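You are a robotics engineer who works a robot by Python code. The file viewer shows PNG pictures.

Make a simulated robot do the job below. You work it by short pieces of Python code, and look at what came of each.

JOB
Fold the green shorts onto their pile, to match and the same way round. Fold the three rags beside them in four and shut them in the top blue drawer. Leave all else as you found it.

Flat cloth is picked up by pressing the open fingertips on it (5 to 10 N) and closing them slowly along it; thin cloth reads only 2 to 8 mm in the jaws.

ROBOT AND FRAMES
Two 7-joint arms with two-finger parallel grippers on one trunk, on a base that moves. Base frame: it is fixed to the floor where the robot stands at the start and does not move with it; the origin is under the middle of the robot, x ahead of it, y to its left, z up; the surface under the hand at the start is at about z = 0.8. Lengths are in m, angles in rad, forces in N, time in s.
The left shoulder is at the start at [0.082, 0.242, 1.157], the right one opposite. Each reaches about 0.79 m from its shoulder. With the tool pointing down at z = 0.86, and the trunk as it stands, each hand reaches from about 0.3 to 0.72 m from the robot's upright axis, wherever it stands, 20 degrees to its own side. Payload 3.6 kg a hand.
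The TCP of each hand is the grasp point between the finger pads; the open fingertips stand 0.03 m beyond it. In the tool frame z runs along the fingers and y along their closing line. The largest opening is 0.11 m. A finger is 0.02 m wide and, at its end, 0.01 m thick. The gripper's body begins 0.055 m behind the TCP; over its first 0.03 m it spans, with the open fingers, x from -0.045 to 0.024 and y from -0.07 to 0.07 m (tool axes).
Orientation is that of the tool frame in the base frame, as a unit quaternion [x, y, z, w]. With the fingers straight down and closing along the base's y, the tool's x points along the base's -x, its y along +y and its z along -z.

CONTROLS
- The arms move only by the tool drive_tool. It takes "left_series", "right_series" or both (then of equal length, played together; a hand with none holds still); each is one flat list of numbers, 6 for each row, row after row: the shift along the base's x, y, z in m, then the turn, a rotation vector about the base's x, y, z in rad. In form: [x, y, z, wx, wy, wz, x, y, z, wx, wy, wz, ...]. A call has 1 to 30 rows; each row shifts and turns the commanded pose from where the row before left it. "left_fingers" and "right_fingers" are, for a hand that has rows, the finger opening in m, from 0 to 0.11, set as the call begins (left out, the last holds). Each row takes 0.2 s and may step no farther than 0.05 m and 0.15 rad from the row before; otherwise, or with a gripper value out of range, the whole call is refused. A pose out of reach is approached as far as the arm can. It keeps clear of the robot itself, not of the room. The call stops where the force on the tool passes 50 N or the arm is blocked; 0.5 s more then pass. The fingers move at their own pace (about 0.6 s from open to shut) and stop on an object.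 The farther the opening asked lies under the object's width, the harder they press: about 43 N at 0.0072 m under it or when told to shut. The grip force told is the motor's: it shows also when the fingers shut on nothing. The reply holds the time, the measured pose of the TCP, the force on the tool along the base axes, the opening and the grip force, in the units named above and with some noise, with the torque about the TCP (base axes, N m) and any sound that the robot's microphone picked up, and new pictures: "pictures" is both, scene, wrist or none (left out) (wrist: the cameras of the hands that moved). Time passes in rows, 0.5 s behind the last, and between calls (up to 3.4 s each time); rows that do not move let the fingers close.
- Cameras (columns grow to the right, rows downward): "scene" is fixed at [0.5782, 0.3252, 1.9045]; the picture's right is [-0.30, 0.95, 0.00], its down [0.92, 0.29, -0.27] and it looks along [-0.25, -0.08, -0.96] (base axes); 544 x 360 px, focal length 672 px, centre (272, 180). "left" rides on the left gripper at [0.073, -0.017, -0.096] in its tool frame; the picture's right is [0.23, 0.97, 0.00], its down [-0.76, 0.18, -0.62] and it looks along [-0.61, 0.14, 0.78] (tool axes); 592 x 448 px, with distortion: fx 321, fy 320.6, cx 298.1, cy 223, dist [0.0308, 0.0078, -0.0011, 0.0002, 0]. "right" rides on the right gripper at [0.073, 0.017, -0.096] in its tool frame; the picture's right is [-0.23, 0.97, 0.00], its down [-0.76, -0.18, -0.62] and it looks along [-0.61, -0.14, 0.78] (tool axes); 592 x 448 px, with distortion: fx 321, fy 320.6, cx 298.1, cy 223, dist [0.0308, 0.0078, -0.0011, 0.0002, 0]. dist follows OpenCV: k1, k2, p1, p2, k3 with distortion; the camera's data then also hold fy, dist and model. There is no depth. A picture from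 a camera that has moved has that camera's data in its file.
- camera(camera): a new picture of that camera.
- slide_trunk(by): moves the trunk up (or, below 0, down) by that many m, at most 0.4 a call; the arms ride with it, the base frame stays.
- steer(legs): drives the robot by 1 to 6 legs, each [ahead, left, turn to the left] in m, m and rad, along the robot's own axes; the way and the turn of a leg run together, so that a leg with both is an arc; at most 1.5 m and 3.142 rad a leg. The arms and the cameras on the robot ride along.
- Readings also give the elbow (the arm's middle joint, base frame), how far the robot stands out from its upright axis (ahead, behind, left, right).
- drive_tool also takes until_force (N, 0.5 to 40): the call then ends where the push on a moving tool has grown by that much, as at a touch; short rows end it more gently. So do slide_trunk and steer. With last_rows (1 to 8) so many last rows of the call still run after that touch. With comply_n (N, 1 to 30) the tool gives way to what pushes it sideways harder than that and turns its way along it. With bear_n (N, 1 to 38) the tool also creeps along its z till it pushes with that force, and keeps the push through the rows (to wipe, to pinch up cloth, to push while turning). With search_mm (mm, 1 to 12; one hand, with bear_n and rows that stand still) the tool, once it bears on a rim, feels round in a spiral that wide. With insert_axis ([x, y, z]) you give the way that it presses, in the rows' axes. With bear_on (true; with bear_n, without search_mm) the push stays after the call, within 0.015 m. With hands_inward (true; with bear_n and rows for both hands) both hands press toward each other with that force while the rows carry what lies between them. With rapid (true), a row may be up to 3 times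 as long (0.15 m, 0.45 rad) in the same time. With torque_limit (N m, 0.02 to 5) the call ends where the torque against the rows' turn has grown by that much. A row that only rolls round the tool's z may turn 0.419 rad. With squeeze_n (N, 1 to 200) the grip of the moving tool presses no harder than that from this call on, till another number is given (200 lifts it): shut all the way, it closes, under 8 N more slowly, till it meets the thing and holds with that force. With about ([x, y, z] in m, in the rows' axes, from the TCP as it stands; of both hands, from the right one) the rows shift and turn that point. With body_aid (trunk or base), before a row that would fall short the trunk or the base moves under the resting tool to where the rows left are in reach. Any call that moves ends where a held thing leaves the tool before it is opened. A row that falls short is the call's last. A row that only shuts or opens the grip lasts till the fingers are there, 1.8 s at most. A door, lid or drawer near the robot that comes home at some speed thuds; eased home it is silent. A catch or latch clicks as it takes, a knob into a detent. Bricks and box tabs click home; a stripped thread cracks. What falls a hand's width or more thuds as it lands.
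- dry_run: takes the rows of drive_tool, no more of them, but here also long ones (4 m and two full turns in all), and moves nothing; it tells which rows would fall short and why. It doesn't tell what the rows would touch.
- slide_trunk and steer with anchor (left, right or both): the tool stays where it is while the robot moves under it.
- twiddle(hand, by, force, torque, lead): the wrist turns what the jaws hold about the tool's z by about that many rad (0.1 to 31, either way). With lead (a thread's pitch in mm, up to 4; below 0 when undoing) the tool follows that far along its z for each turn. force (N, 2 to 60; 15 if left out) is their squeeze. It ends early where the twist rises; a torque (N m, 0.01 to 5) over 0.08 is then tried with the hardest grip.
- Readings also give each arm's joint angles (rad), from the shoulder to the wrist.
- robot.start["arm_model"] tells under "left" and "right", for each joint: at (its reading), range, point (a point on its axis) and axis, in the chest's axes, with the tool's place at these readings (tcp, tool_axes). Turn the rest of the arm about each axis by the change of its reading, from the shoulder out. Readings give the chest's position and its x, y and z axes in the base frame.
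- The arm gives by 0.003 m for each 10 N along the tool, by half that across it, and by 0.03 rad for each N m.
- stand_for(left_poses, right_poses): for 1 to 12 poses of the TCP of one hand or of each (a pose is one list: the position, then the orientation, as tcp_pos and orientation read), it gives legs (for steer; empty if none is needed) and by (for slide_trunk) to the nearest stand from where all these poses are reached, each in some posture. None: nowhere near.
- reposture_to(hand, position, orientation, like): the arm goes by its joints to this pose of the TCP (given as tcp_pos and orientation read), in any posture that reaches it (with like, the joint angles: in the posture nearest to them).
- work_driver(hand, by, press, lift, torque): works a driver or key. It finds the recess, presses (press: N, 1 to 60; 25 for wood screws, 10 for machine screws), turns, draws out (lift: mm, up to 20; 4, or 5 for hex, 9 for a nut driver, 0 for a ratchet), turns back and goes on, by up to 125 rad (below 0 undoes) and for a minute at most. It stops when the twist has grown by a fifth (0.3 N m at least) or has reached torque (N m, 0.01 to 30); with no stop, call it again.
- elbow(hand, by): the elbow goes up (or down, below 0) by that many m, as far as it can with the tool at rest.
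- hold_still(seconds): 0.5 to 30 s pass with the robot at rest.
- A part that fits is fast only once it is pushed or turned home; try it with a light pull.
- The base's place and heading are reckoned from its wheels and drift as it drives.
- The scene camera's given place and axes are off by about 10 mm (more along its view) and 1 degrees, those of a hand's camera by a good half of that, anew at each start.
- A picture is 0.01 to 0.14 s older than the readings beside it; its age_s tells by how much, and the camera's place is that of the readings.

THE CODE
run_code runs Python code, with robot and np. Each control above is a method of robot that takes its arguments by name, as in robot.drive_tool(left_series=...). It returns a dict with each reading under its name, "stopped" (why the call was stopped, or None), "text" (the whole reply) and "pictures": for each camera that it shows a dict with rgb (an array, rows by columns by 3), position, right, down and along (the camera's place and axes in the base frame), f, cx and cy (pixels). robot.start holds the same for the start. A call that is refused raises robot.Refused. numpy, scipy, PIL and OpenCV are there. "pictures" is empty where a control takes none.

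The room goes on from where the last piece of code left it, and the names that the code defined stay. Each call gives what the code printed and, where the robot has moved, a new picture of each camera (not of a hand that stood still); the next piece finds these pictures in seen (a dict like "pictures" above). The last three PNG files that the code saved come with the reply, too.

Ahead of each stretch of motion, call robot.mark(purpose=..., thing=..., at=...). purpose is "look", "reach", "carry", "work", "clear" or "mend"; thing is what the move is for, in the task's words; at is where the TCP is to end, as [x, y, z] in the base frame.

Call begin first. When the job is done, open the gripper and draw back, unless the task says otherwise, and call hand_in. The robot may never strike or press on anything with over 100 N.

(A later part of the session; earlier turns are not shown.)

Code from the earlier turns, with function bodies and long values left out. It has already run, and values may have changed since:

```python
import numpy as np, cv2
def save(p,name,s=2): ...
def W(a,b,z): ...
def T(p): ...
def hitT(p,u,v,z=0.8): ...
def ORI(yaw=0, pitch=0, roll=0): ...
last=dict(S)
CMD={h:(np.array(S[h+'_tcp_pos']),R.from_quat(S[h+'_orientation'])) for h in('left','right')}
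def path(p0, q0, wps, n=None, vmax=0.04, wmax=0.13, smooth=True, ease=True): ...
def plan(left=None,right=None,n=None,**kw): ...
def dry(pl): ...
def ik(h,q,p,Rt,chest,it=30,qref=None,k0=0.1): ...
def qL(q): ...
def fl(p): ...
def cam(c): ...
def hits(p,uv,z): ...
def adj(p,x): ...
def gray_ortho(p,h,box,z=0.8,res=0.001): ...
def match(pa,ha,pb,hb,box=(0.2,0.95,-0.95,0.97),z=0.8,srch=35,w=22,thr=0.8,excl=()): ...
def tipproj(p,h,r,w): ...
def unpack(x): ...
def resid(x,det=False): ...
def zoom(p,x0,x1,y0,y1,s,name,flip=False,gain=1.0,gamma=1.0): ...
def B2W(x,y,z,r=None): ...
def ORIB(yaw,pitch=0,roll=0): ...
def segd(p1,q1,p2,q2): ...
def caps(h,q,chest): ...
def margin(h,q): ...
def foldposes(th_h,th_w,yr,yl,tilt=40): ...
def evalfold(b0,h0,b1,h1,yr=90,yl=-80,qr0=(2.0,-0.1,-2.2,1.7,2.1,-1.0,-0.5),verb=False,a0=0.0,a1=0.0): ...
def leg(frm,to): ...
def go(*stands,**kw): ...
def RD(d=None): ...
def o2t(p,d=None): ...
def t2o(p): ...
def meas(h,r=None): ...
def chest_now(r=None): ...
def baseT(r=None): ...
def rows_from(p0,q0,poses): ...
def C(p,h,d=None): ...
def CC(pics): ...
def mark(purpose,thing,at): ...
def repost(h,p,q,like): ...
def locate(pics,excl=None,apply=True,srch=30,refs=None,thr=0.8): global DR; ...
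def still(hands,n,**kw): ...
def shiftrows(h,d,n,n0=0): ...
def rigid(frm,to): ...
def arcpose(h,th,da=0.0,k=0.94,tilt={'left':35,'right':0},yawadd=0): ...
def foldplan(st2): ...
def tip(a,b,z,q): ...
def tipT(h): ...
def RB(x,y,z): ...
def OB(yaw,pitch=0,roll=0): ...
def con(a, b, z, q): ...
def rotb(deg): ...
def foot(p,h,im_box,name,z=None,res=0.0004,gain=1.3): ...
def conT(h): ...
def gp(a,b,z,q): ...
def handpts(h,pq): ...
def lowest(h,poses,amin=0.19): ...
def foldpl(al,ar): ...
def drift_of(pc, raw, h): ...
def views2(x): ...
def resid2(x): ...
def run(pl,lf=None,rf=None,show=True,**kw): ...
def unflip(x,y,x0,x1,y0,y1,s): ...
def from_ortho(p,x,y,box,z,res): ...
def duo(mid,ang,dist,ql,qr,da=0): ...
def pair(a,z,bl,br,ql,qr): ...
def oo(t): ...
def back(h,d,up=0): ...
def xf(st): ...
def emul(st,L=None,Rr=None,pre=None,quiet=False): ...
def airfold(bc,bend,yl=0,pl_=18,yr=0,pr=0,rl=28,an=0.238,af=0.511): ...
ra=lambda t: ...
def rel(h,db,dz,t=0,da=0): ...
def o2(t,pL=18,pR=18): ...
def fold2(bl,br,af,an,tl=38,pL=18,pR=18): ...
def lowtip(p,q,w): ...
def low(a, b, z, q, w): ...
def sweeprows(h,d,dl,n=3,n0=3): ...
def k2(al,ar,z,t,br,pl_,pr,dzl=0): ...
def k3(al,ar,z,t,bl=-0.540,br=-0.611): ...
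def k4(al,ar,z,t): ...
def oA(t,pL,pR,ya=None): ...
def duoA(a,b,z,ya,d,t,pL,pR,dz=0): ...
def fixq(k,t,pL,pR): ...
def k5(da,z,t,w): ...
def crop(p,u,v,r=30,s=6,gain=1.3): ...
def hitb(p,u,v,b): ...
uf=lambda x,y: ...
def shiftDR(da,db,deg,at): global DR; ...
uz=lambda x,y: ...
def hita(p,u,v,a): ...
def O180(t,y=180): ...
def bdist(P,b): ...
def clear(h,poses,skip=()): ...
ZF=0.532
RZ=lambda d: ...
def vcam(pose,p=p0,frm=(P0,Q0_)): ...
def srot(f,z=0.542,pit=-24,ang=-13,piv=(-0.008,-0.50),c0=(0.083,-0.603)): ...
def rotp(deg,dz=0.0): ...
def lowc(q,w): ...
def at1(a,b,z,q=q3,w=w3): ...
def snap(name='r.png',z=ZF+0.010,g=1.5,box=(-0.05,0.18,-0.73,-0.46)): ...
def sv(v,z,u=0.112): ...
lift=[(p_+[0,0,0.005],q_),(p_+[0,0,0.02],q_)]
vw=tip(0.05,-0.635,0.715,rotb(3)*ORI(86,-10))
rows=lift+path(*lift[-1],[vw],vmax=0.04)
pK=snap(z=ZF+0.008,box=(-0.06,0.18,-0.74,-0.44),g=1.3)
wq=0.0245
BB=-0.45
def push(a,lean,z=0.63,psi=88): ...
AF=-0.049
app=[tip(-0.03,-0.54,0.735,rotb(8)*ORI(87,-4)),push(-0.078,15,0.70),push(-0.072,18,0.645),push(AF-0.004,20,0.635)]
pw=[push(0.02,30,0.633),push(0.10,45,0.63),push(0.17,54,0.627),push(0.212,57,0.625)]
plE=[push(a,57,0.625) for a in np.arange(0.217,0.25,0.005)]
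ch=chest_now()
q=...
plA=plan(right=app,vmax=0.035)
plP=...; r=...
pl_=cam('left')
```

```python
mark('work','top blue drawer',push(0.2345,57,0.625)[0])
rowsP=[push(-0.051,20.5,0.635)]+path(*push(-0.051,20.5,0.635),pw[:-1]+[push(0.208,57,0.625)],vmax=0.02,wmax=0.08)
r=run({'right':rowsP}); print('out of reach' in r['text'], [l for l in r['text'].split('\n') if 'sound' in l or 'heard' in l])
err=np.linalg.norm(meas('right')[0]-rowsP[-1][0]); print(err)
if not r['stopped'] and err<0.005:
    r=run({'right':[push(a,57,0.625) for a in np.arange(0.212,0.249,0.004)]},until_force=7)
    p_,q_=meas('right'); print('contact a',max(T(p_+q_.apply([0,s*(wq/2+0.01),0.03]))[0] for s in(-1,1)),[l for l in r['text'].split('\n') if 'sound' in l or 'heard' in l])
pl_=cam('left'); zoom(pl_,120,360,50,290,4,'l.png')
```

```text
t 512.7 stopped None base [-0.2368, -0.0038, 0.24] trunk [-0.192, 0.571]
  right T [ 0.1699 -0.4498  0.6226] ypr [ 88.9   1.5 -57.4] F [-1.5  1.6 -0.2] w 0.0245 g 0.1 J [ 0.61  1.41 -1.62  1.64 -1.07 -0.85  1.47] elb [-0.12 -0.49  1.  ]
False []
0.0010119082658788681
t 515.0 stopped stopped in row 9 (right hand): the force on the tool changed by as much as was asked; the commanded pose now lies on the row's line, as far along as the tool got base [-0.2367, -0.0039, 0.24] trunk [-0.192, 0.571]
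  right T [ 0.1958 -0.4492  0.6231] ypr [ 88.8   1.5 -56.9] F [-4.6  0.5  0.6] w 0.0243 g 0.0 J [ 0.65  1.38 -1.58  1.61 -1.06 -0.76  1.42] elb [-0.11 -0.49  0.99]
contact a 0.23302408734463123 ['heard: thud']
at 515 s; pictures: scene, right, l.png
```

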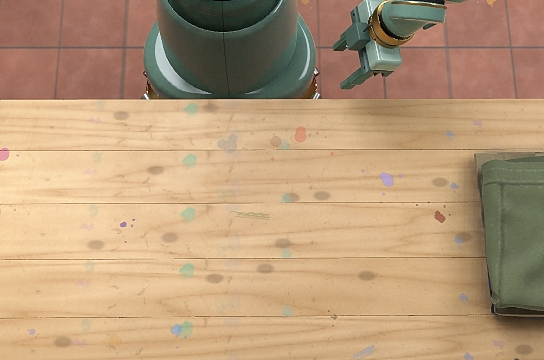

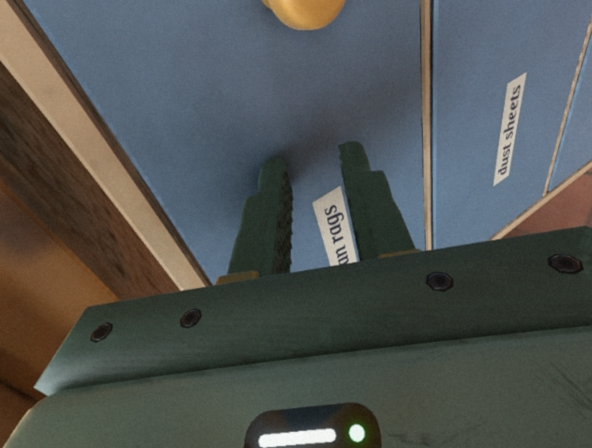

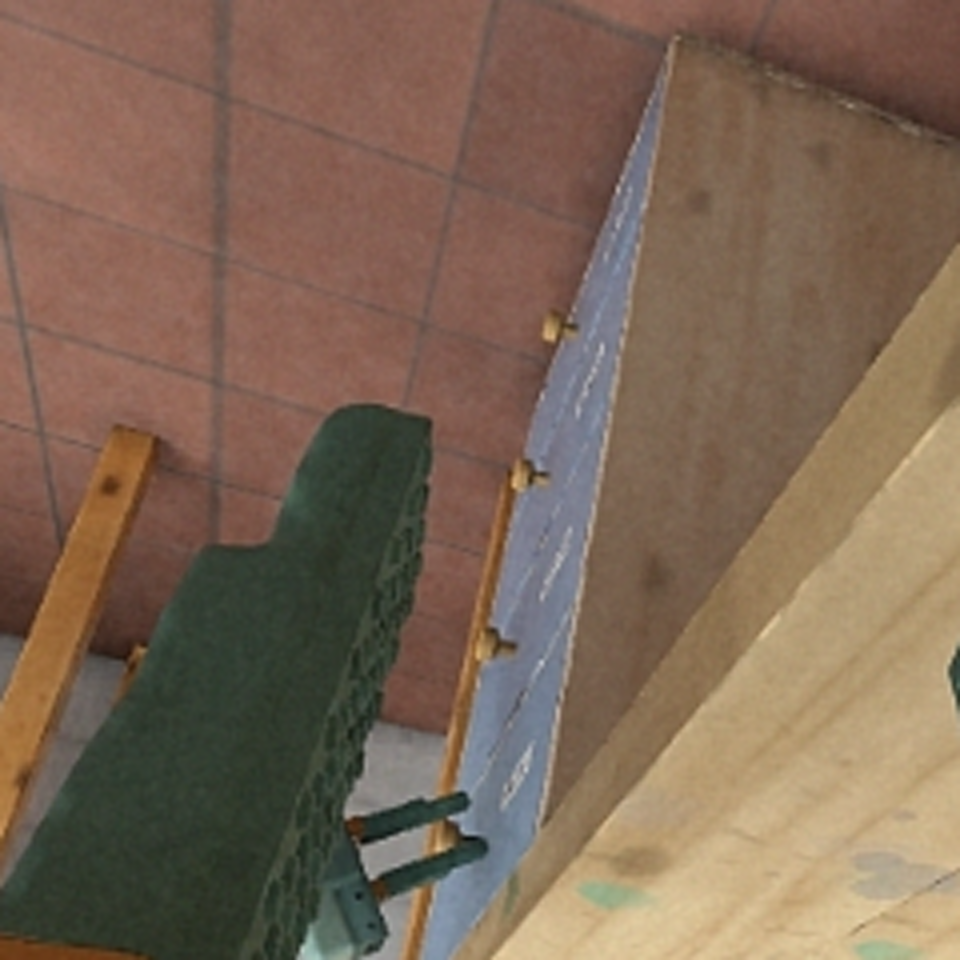

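```python
CMD['right']=meas('right')
end=push(0.06,38,0.70)
rows=path(*CMD['right'],[push(0.17,55,0.635),end],vmax=0.035,wmax=0.1)
r=dry({'right':rows}); clear('right',rows,skip=('floor','front','wallL','wallR'))
if 'every' in r['text']:
    mark('clear','top blue drawer',end[0])
    r=run({'right':rows[:2]},show=False)
    r=run({'right':rows[2:]},rf=0.08); print('out of reach' in r['text'],[l for l in r['text'].split('\n') if 'heard' in l])
pl_=cam('left'); zoom(pl_,120,360,50,290,4,'l.png')
pr=cam('right'); save(pr,'r.png')
ps=cam('scene'); save(ps,'s.png')
```

```text
every row is in reach
{'table/hand': (0.047, 0), 'ped/hand': (0.059, 0)} J [ 0.41  1.9  -1.65  2.14 -1.06 -0.72  1.38]
t 517.3 stopped None base [-0.2368, -0.0038, 0.24] trunk [-0.192, 0.571]
  right T [ 0.0243 -0.4497  0.7103] ypr [ 88.6   1.2 -37.5] F [-0.6  0.6 -0.1] w 0.0796 g 0.0 J [ 0.44  1.9  -1.67  2.14 -1.08 -0.7   1.37] elb [-0.16 -0.49  1.15]
False []
at 517 s; pictures: scene, right, l.png, r.png, s.png
```

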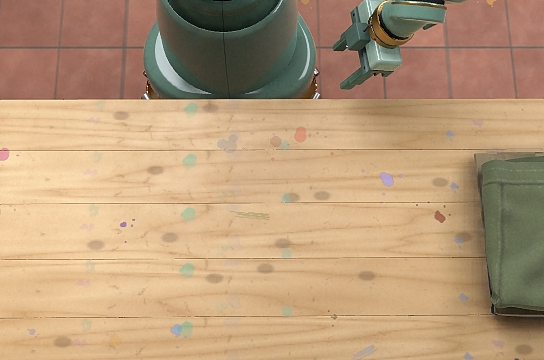

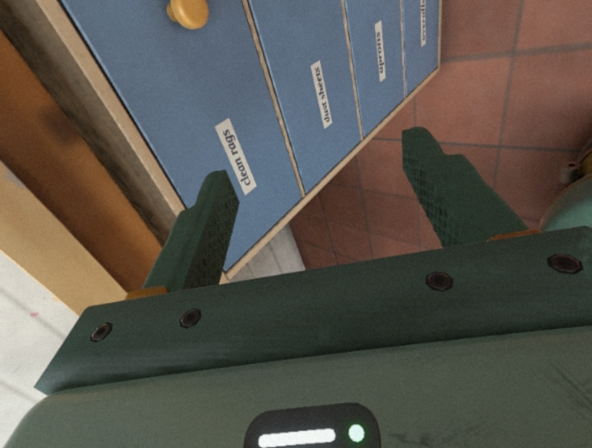

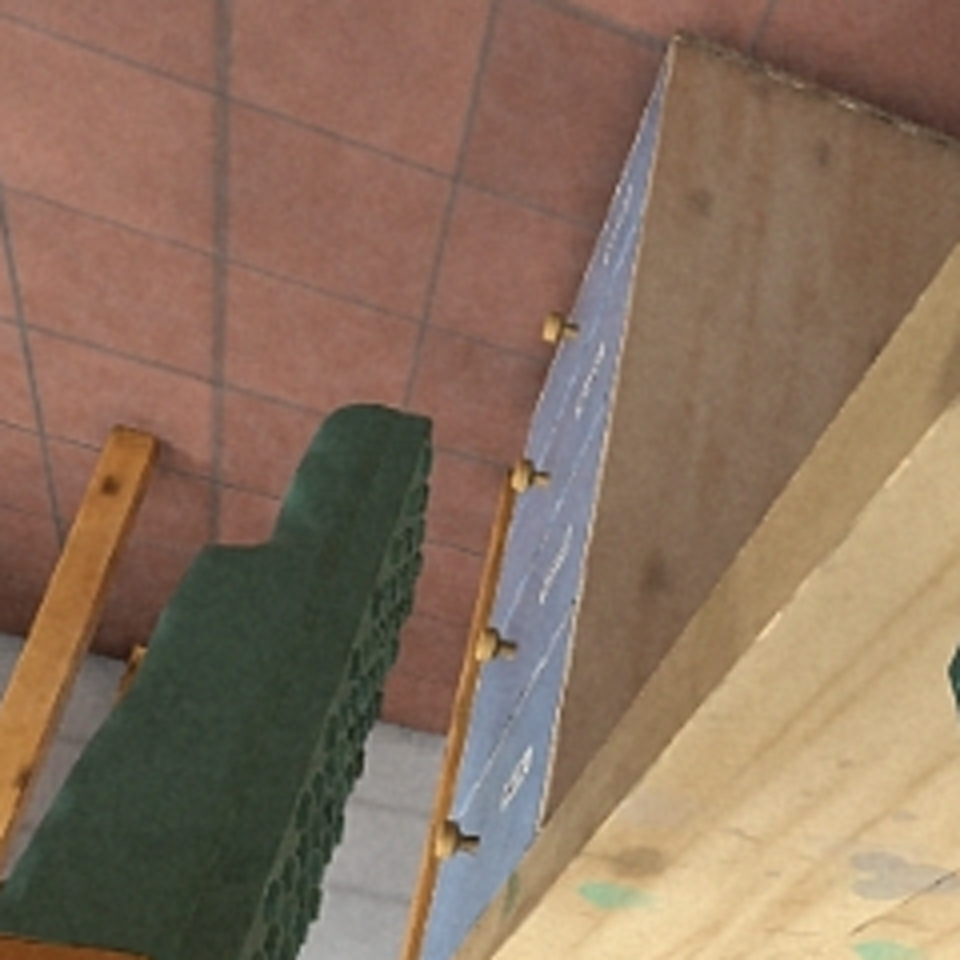

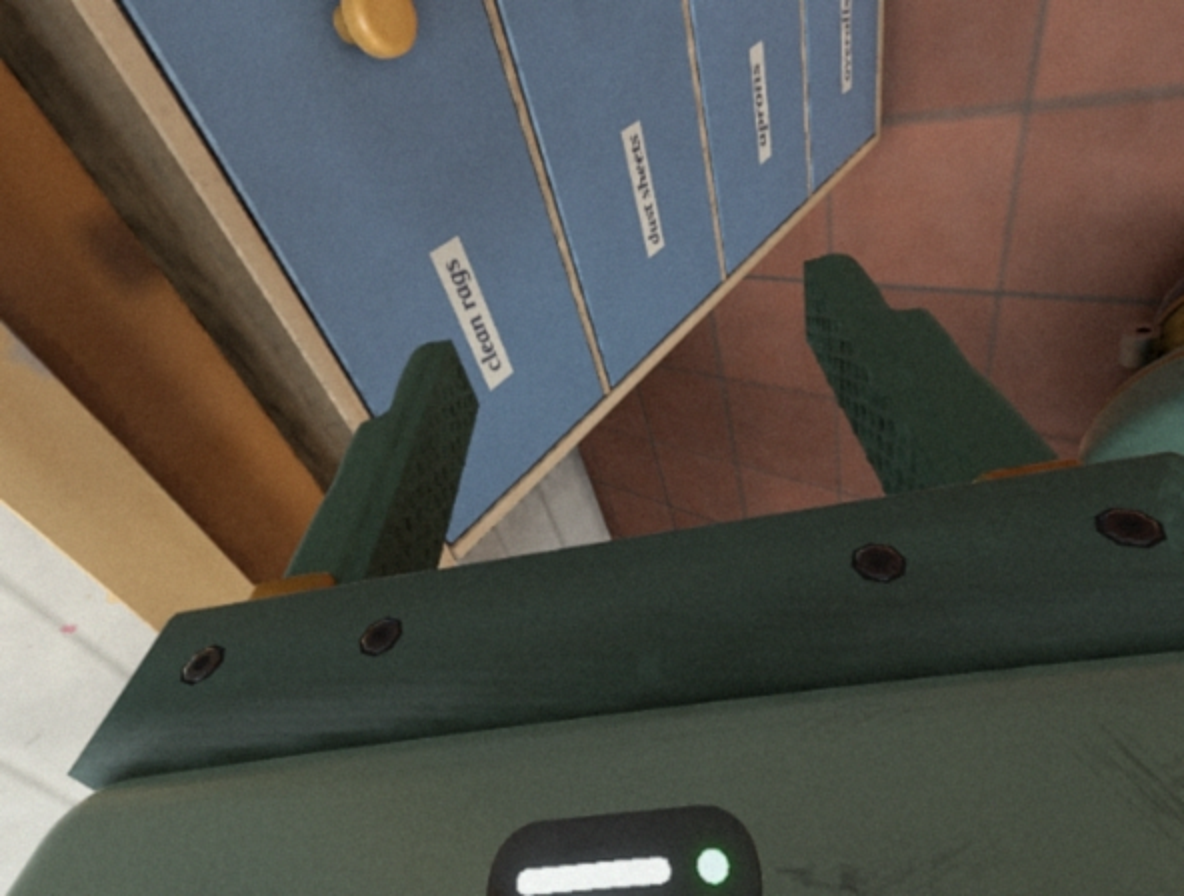

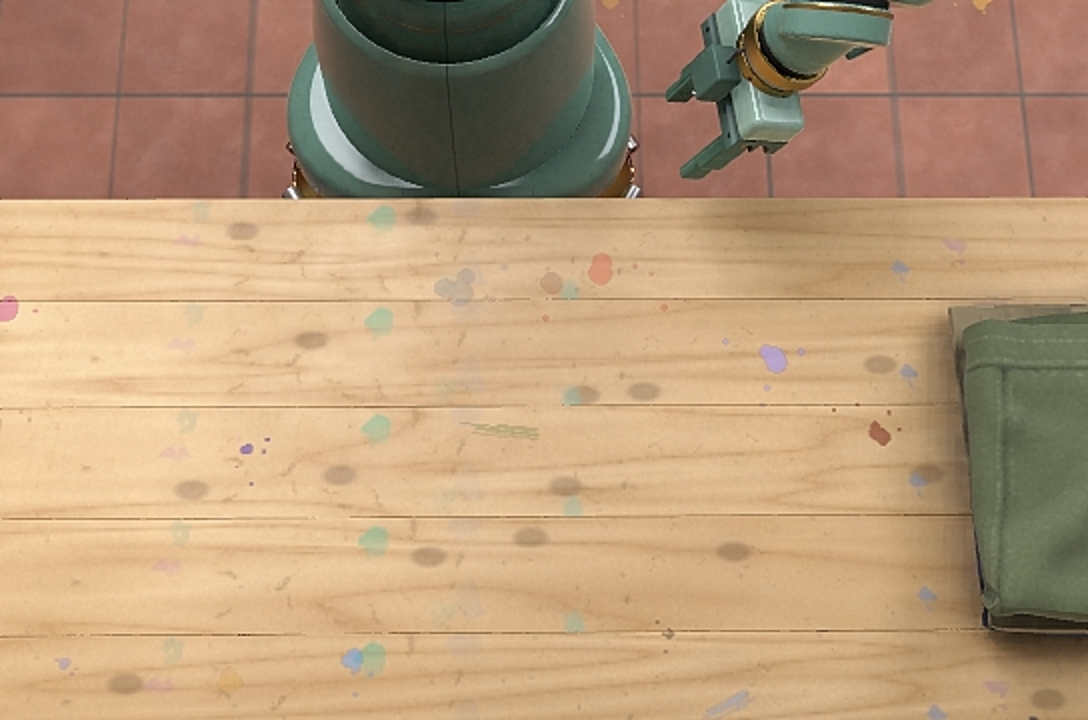

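Request:
hand_in()

```text
Handed in.
```

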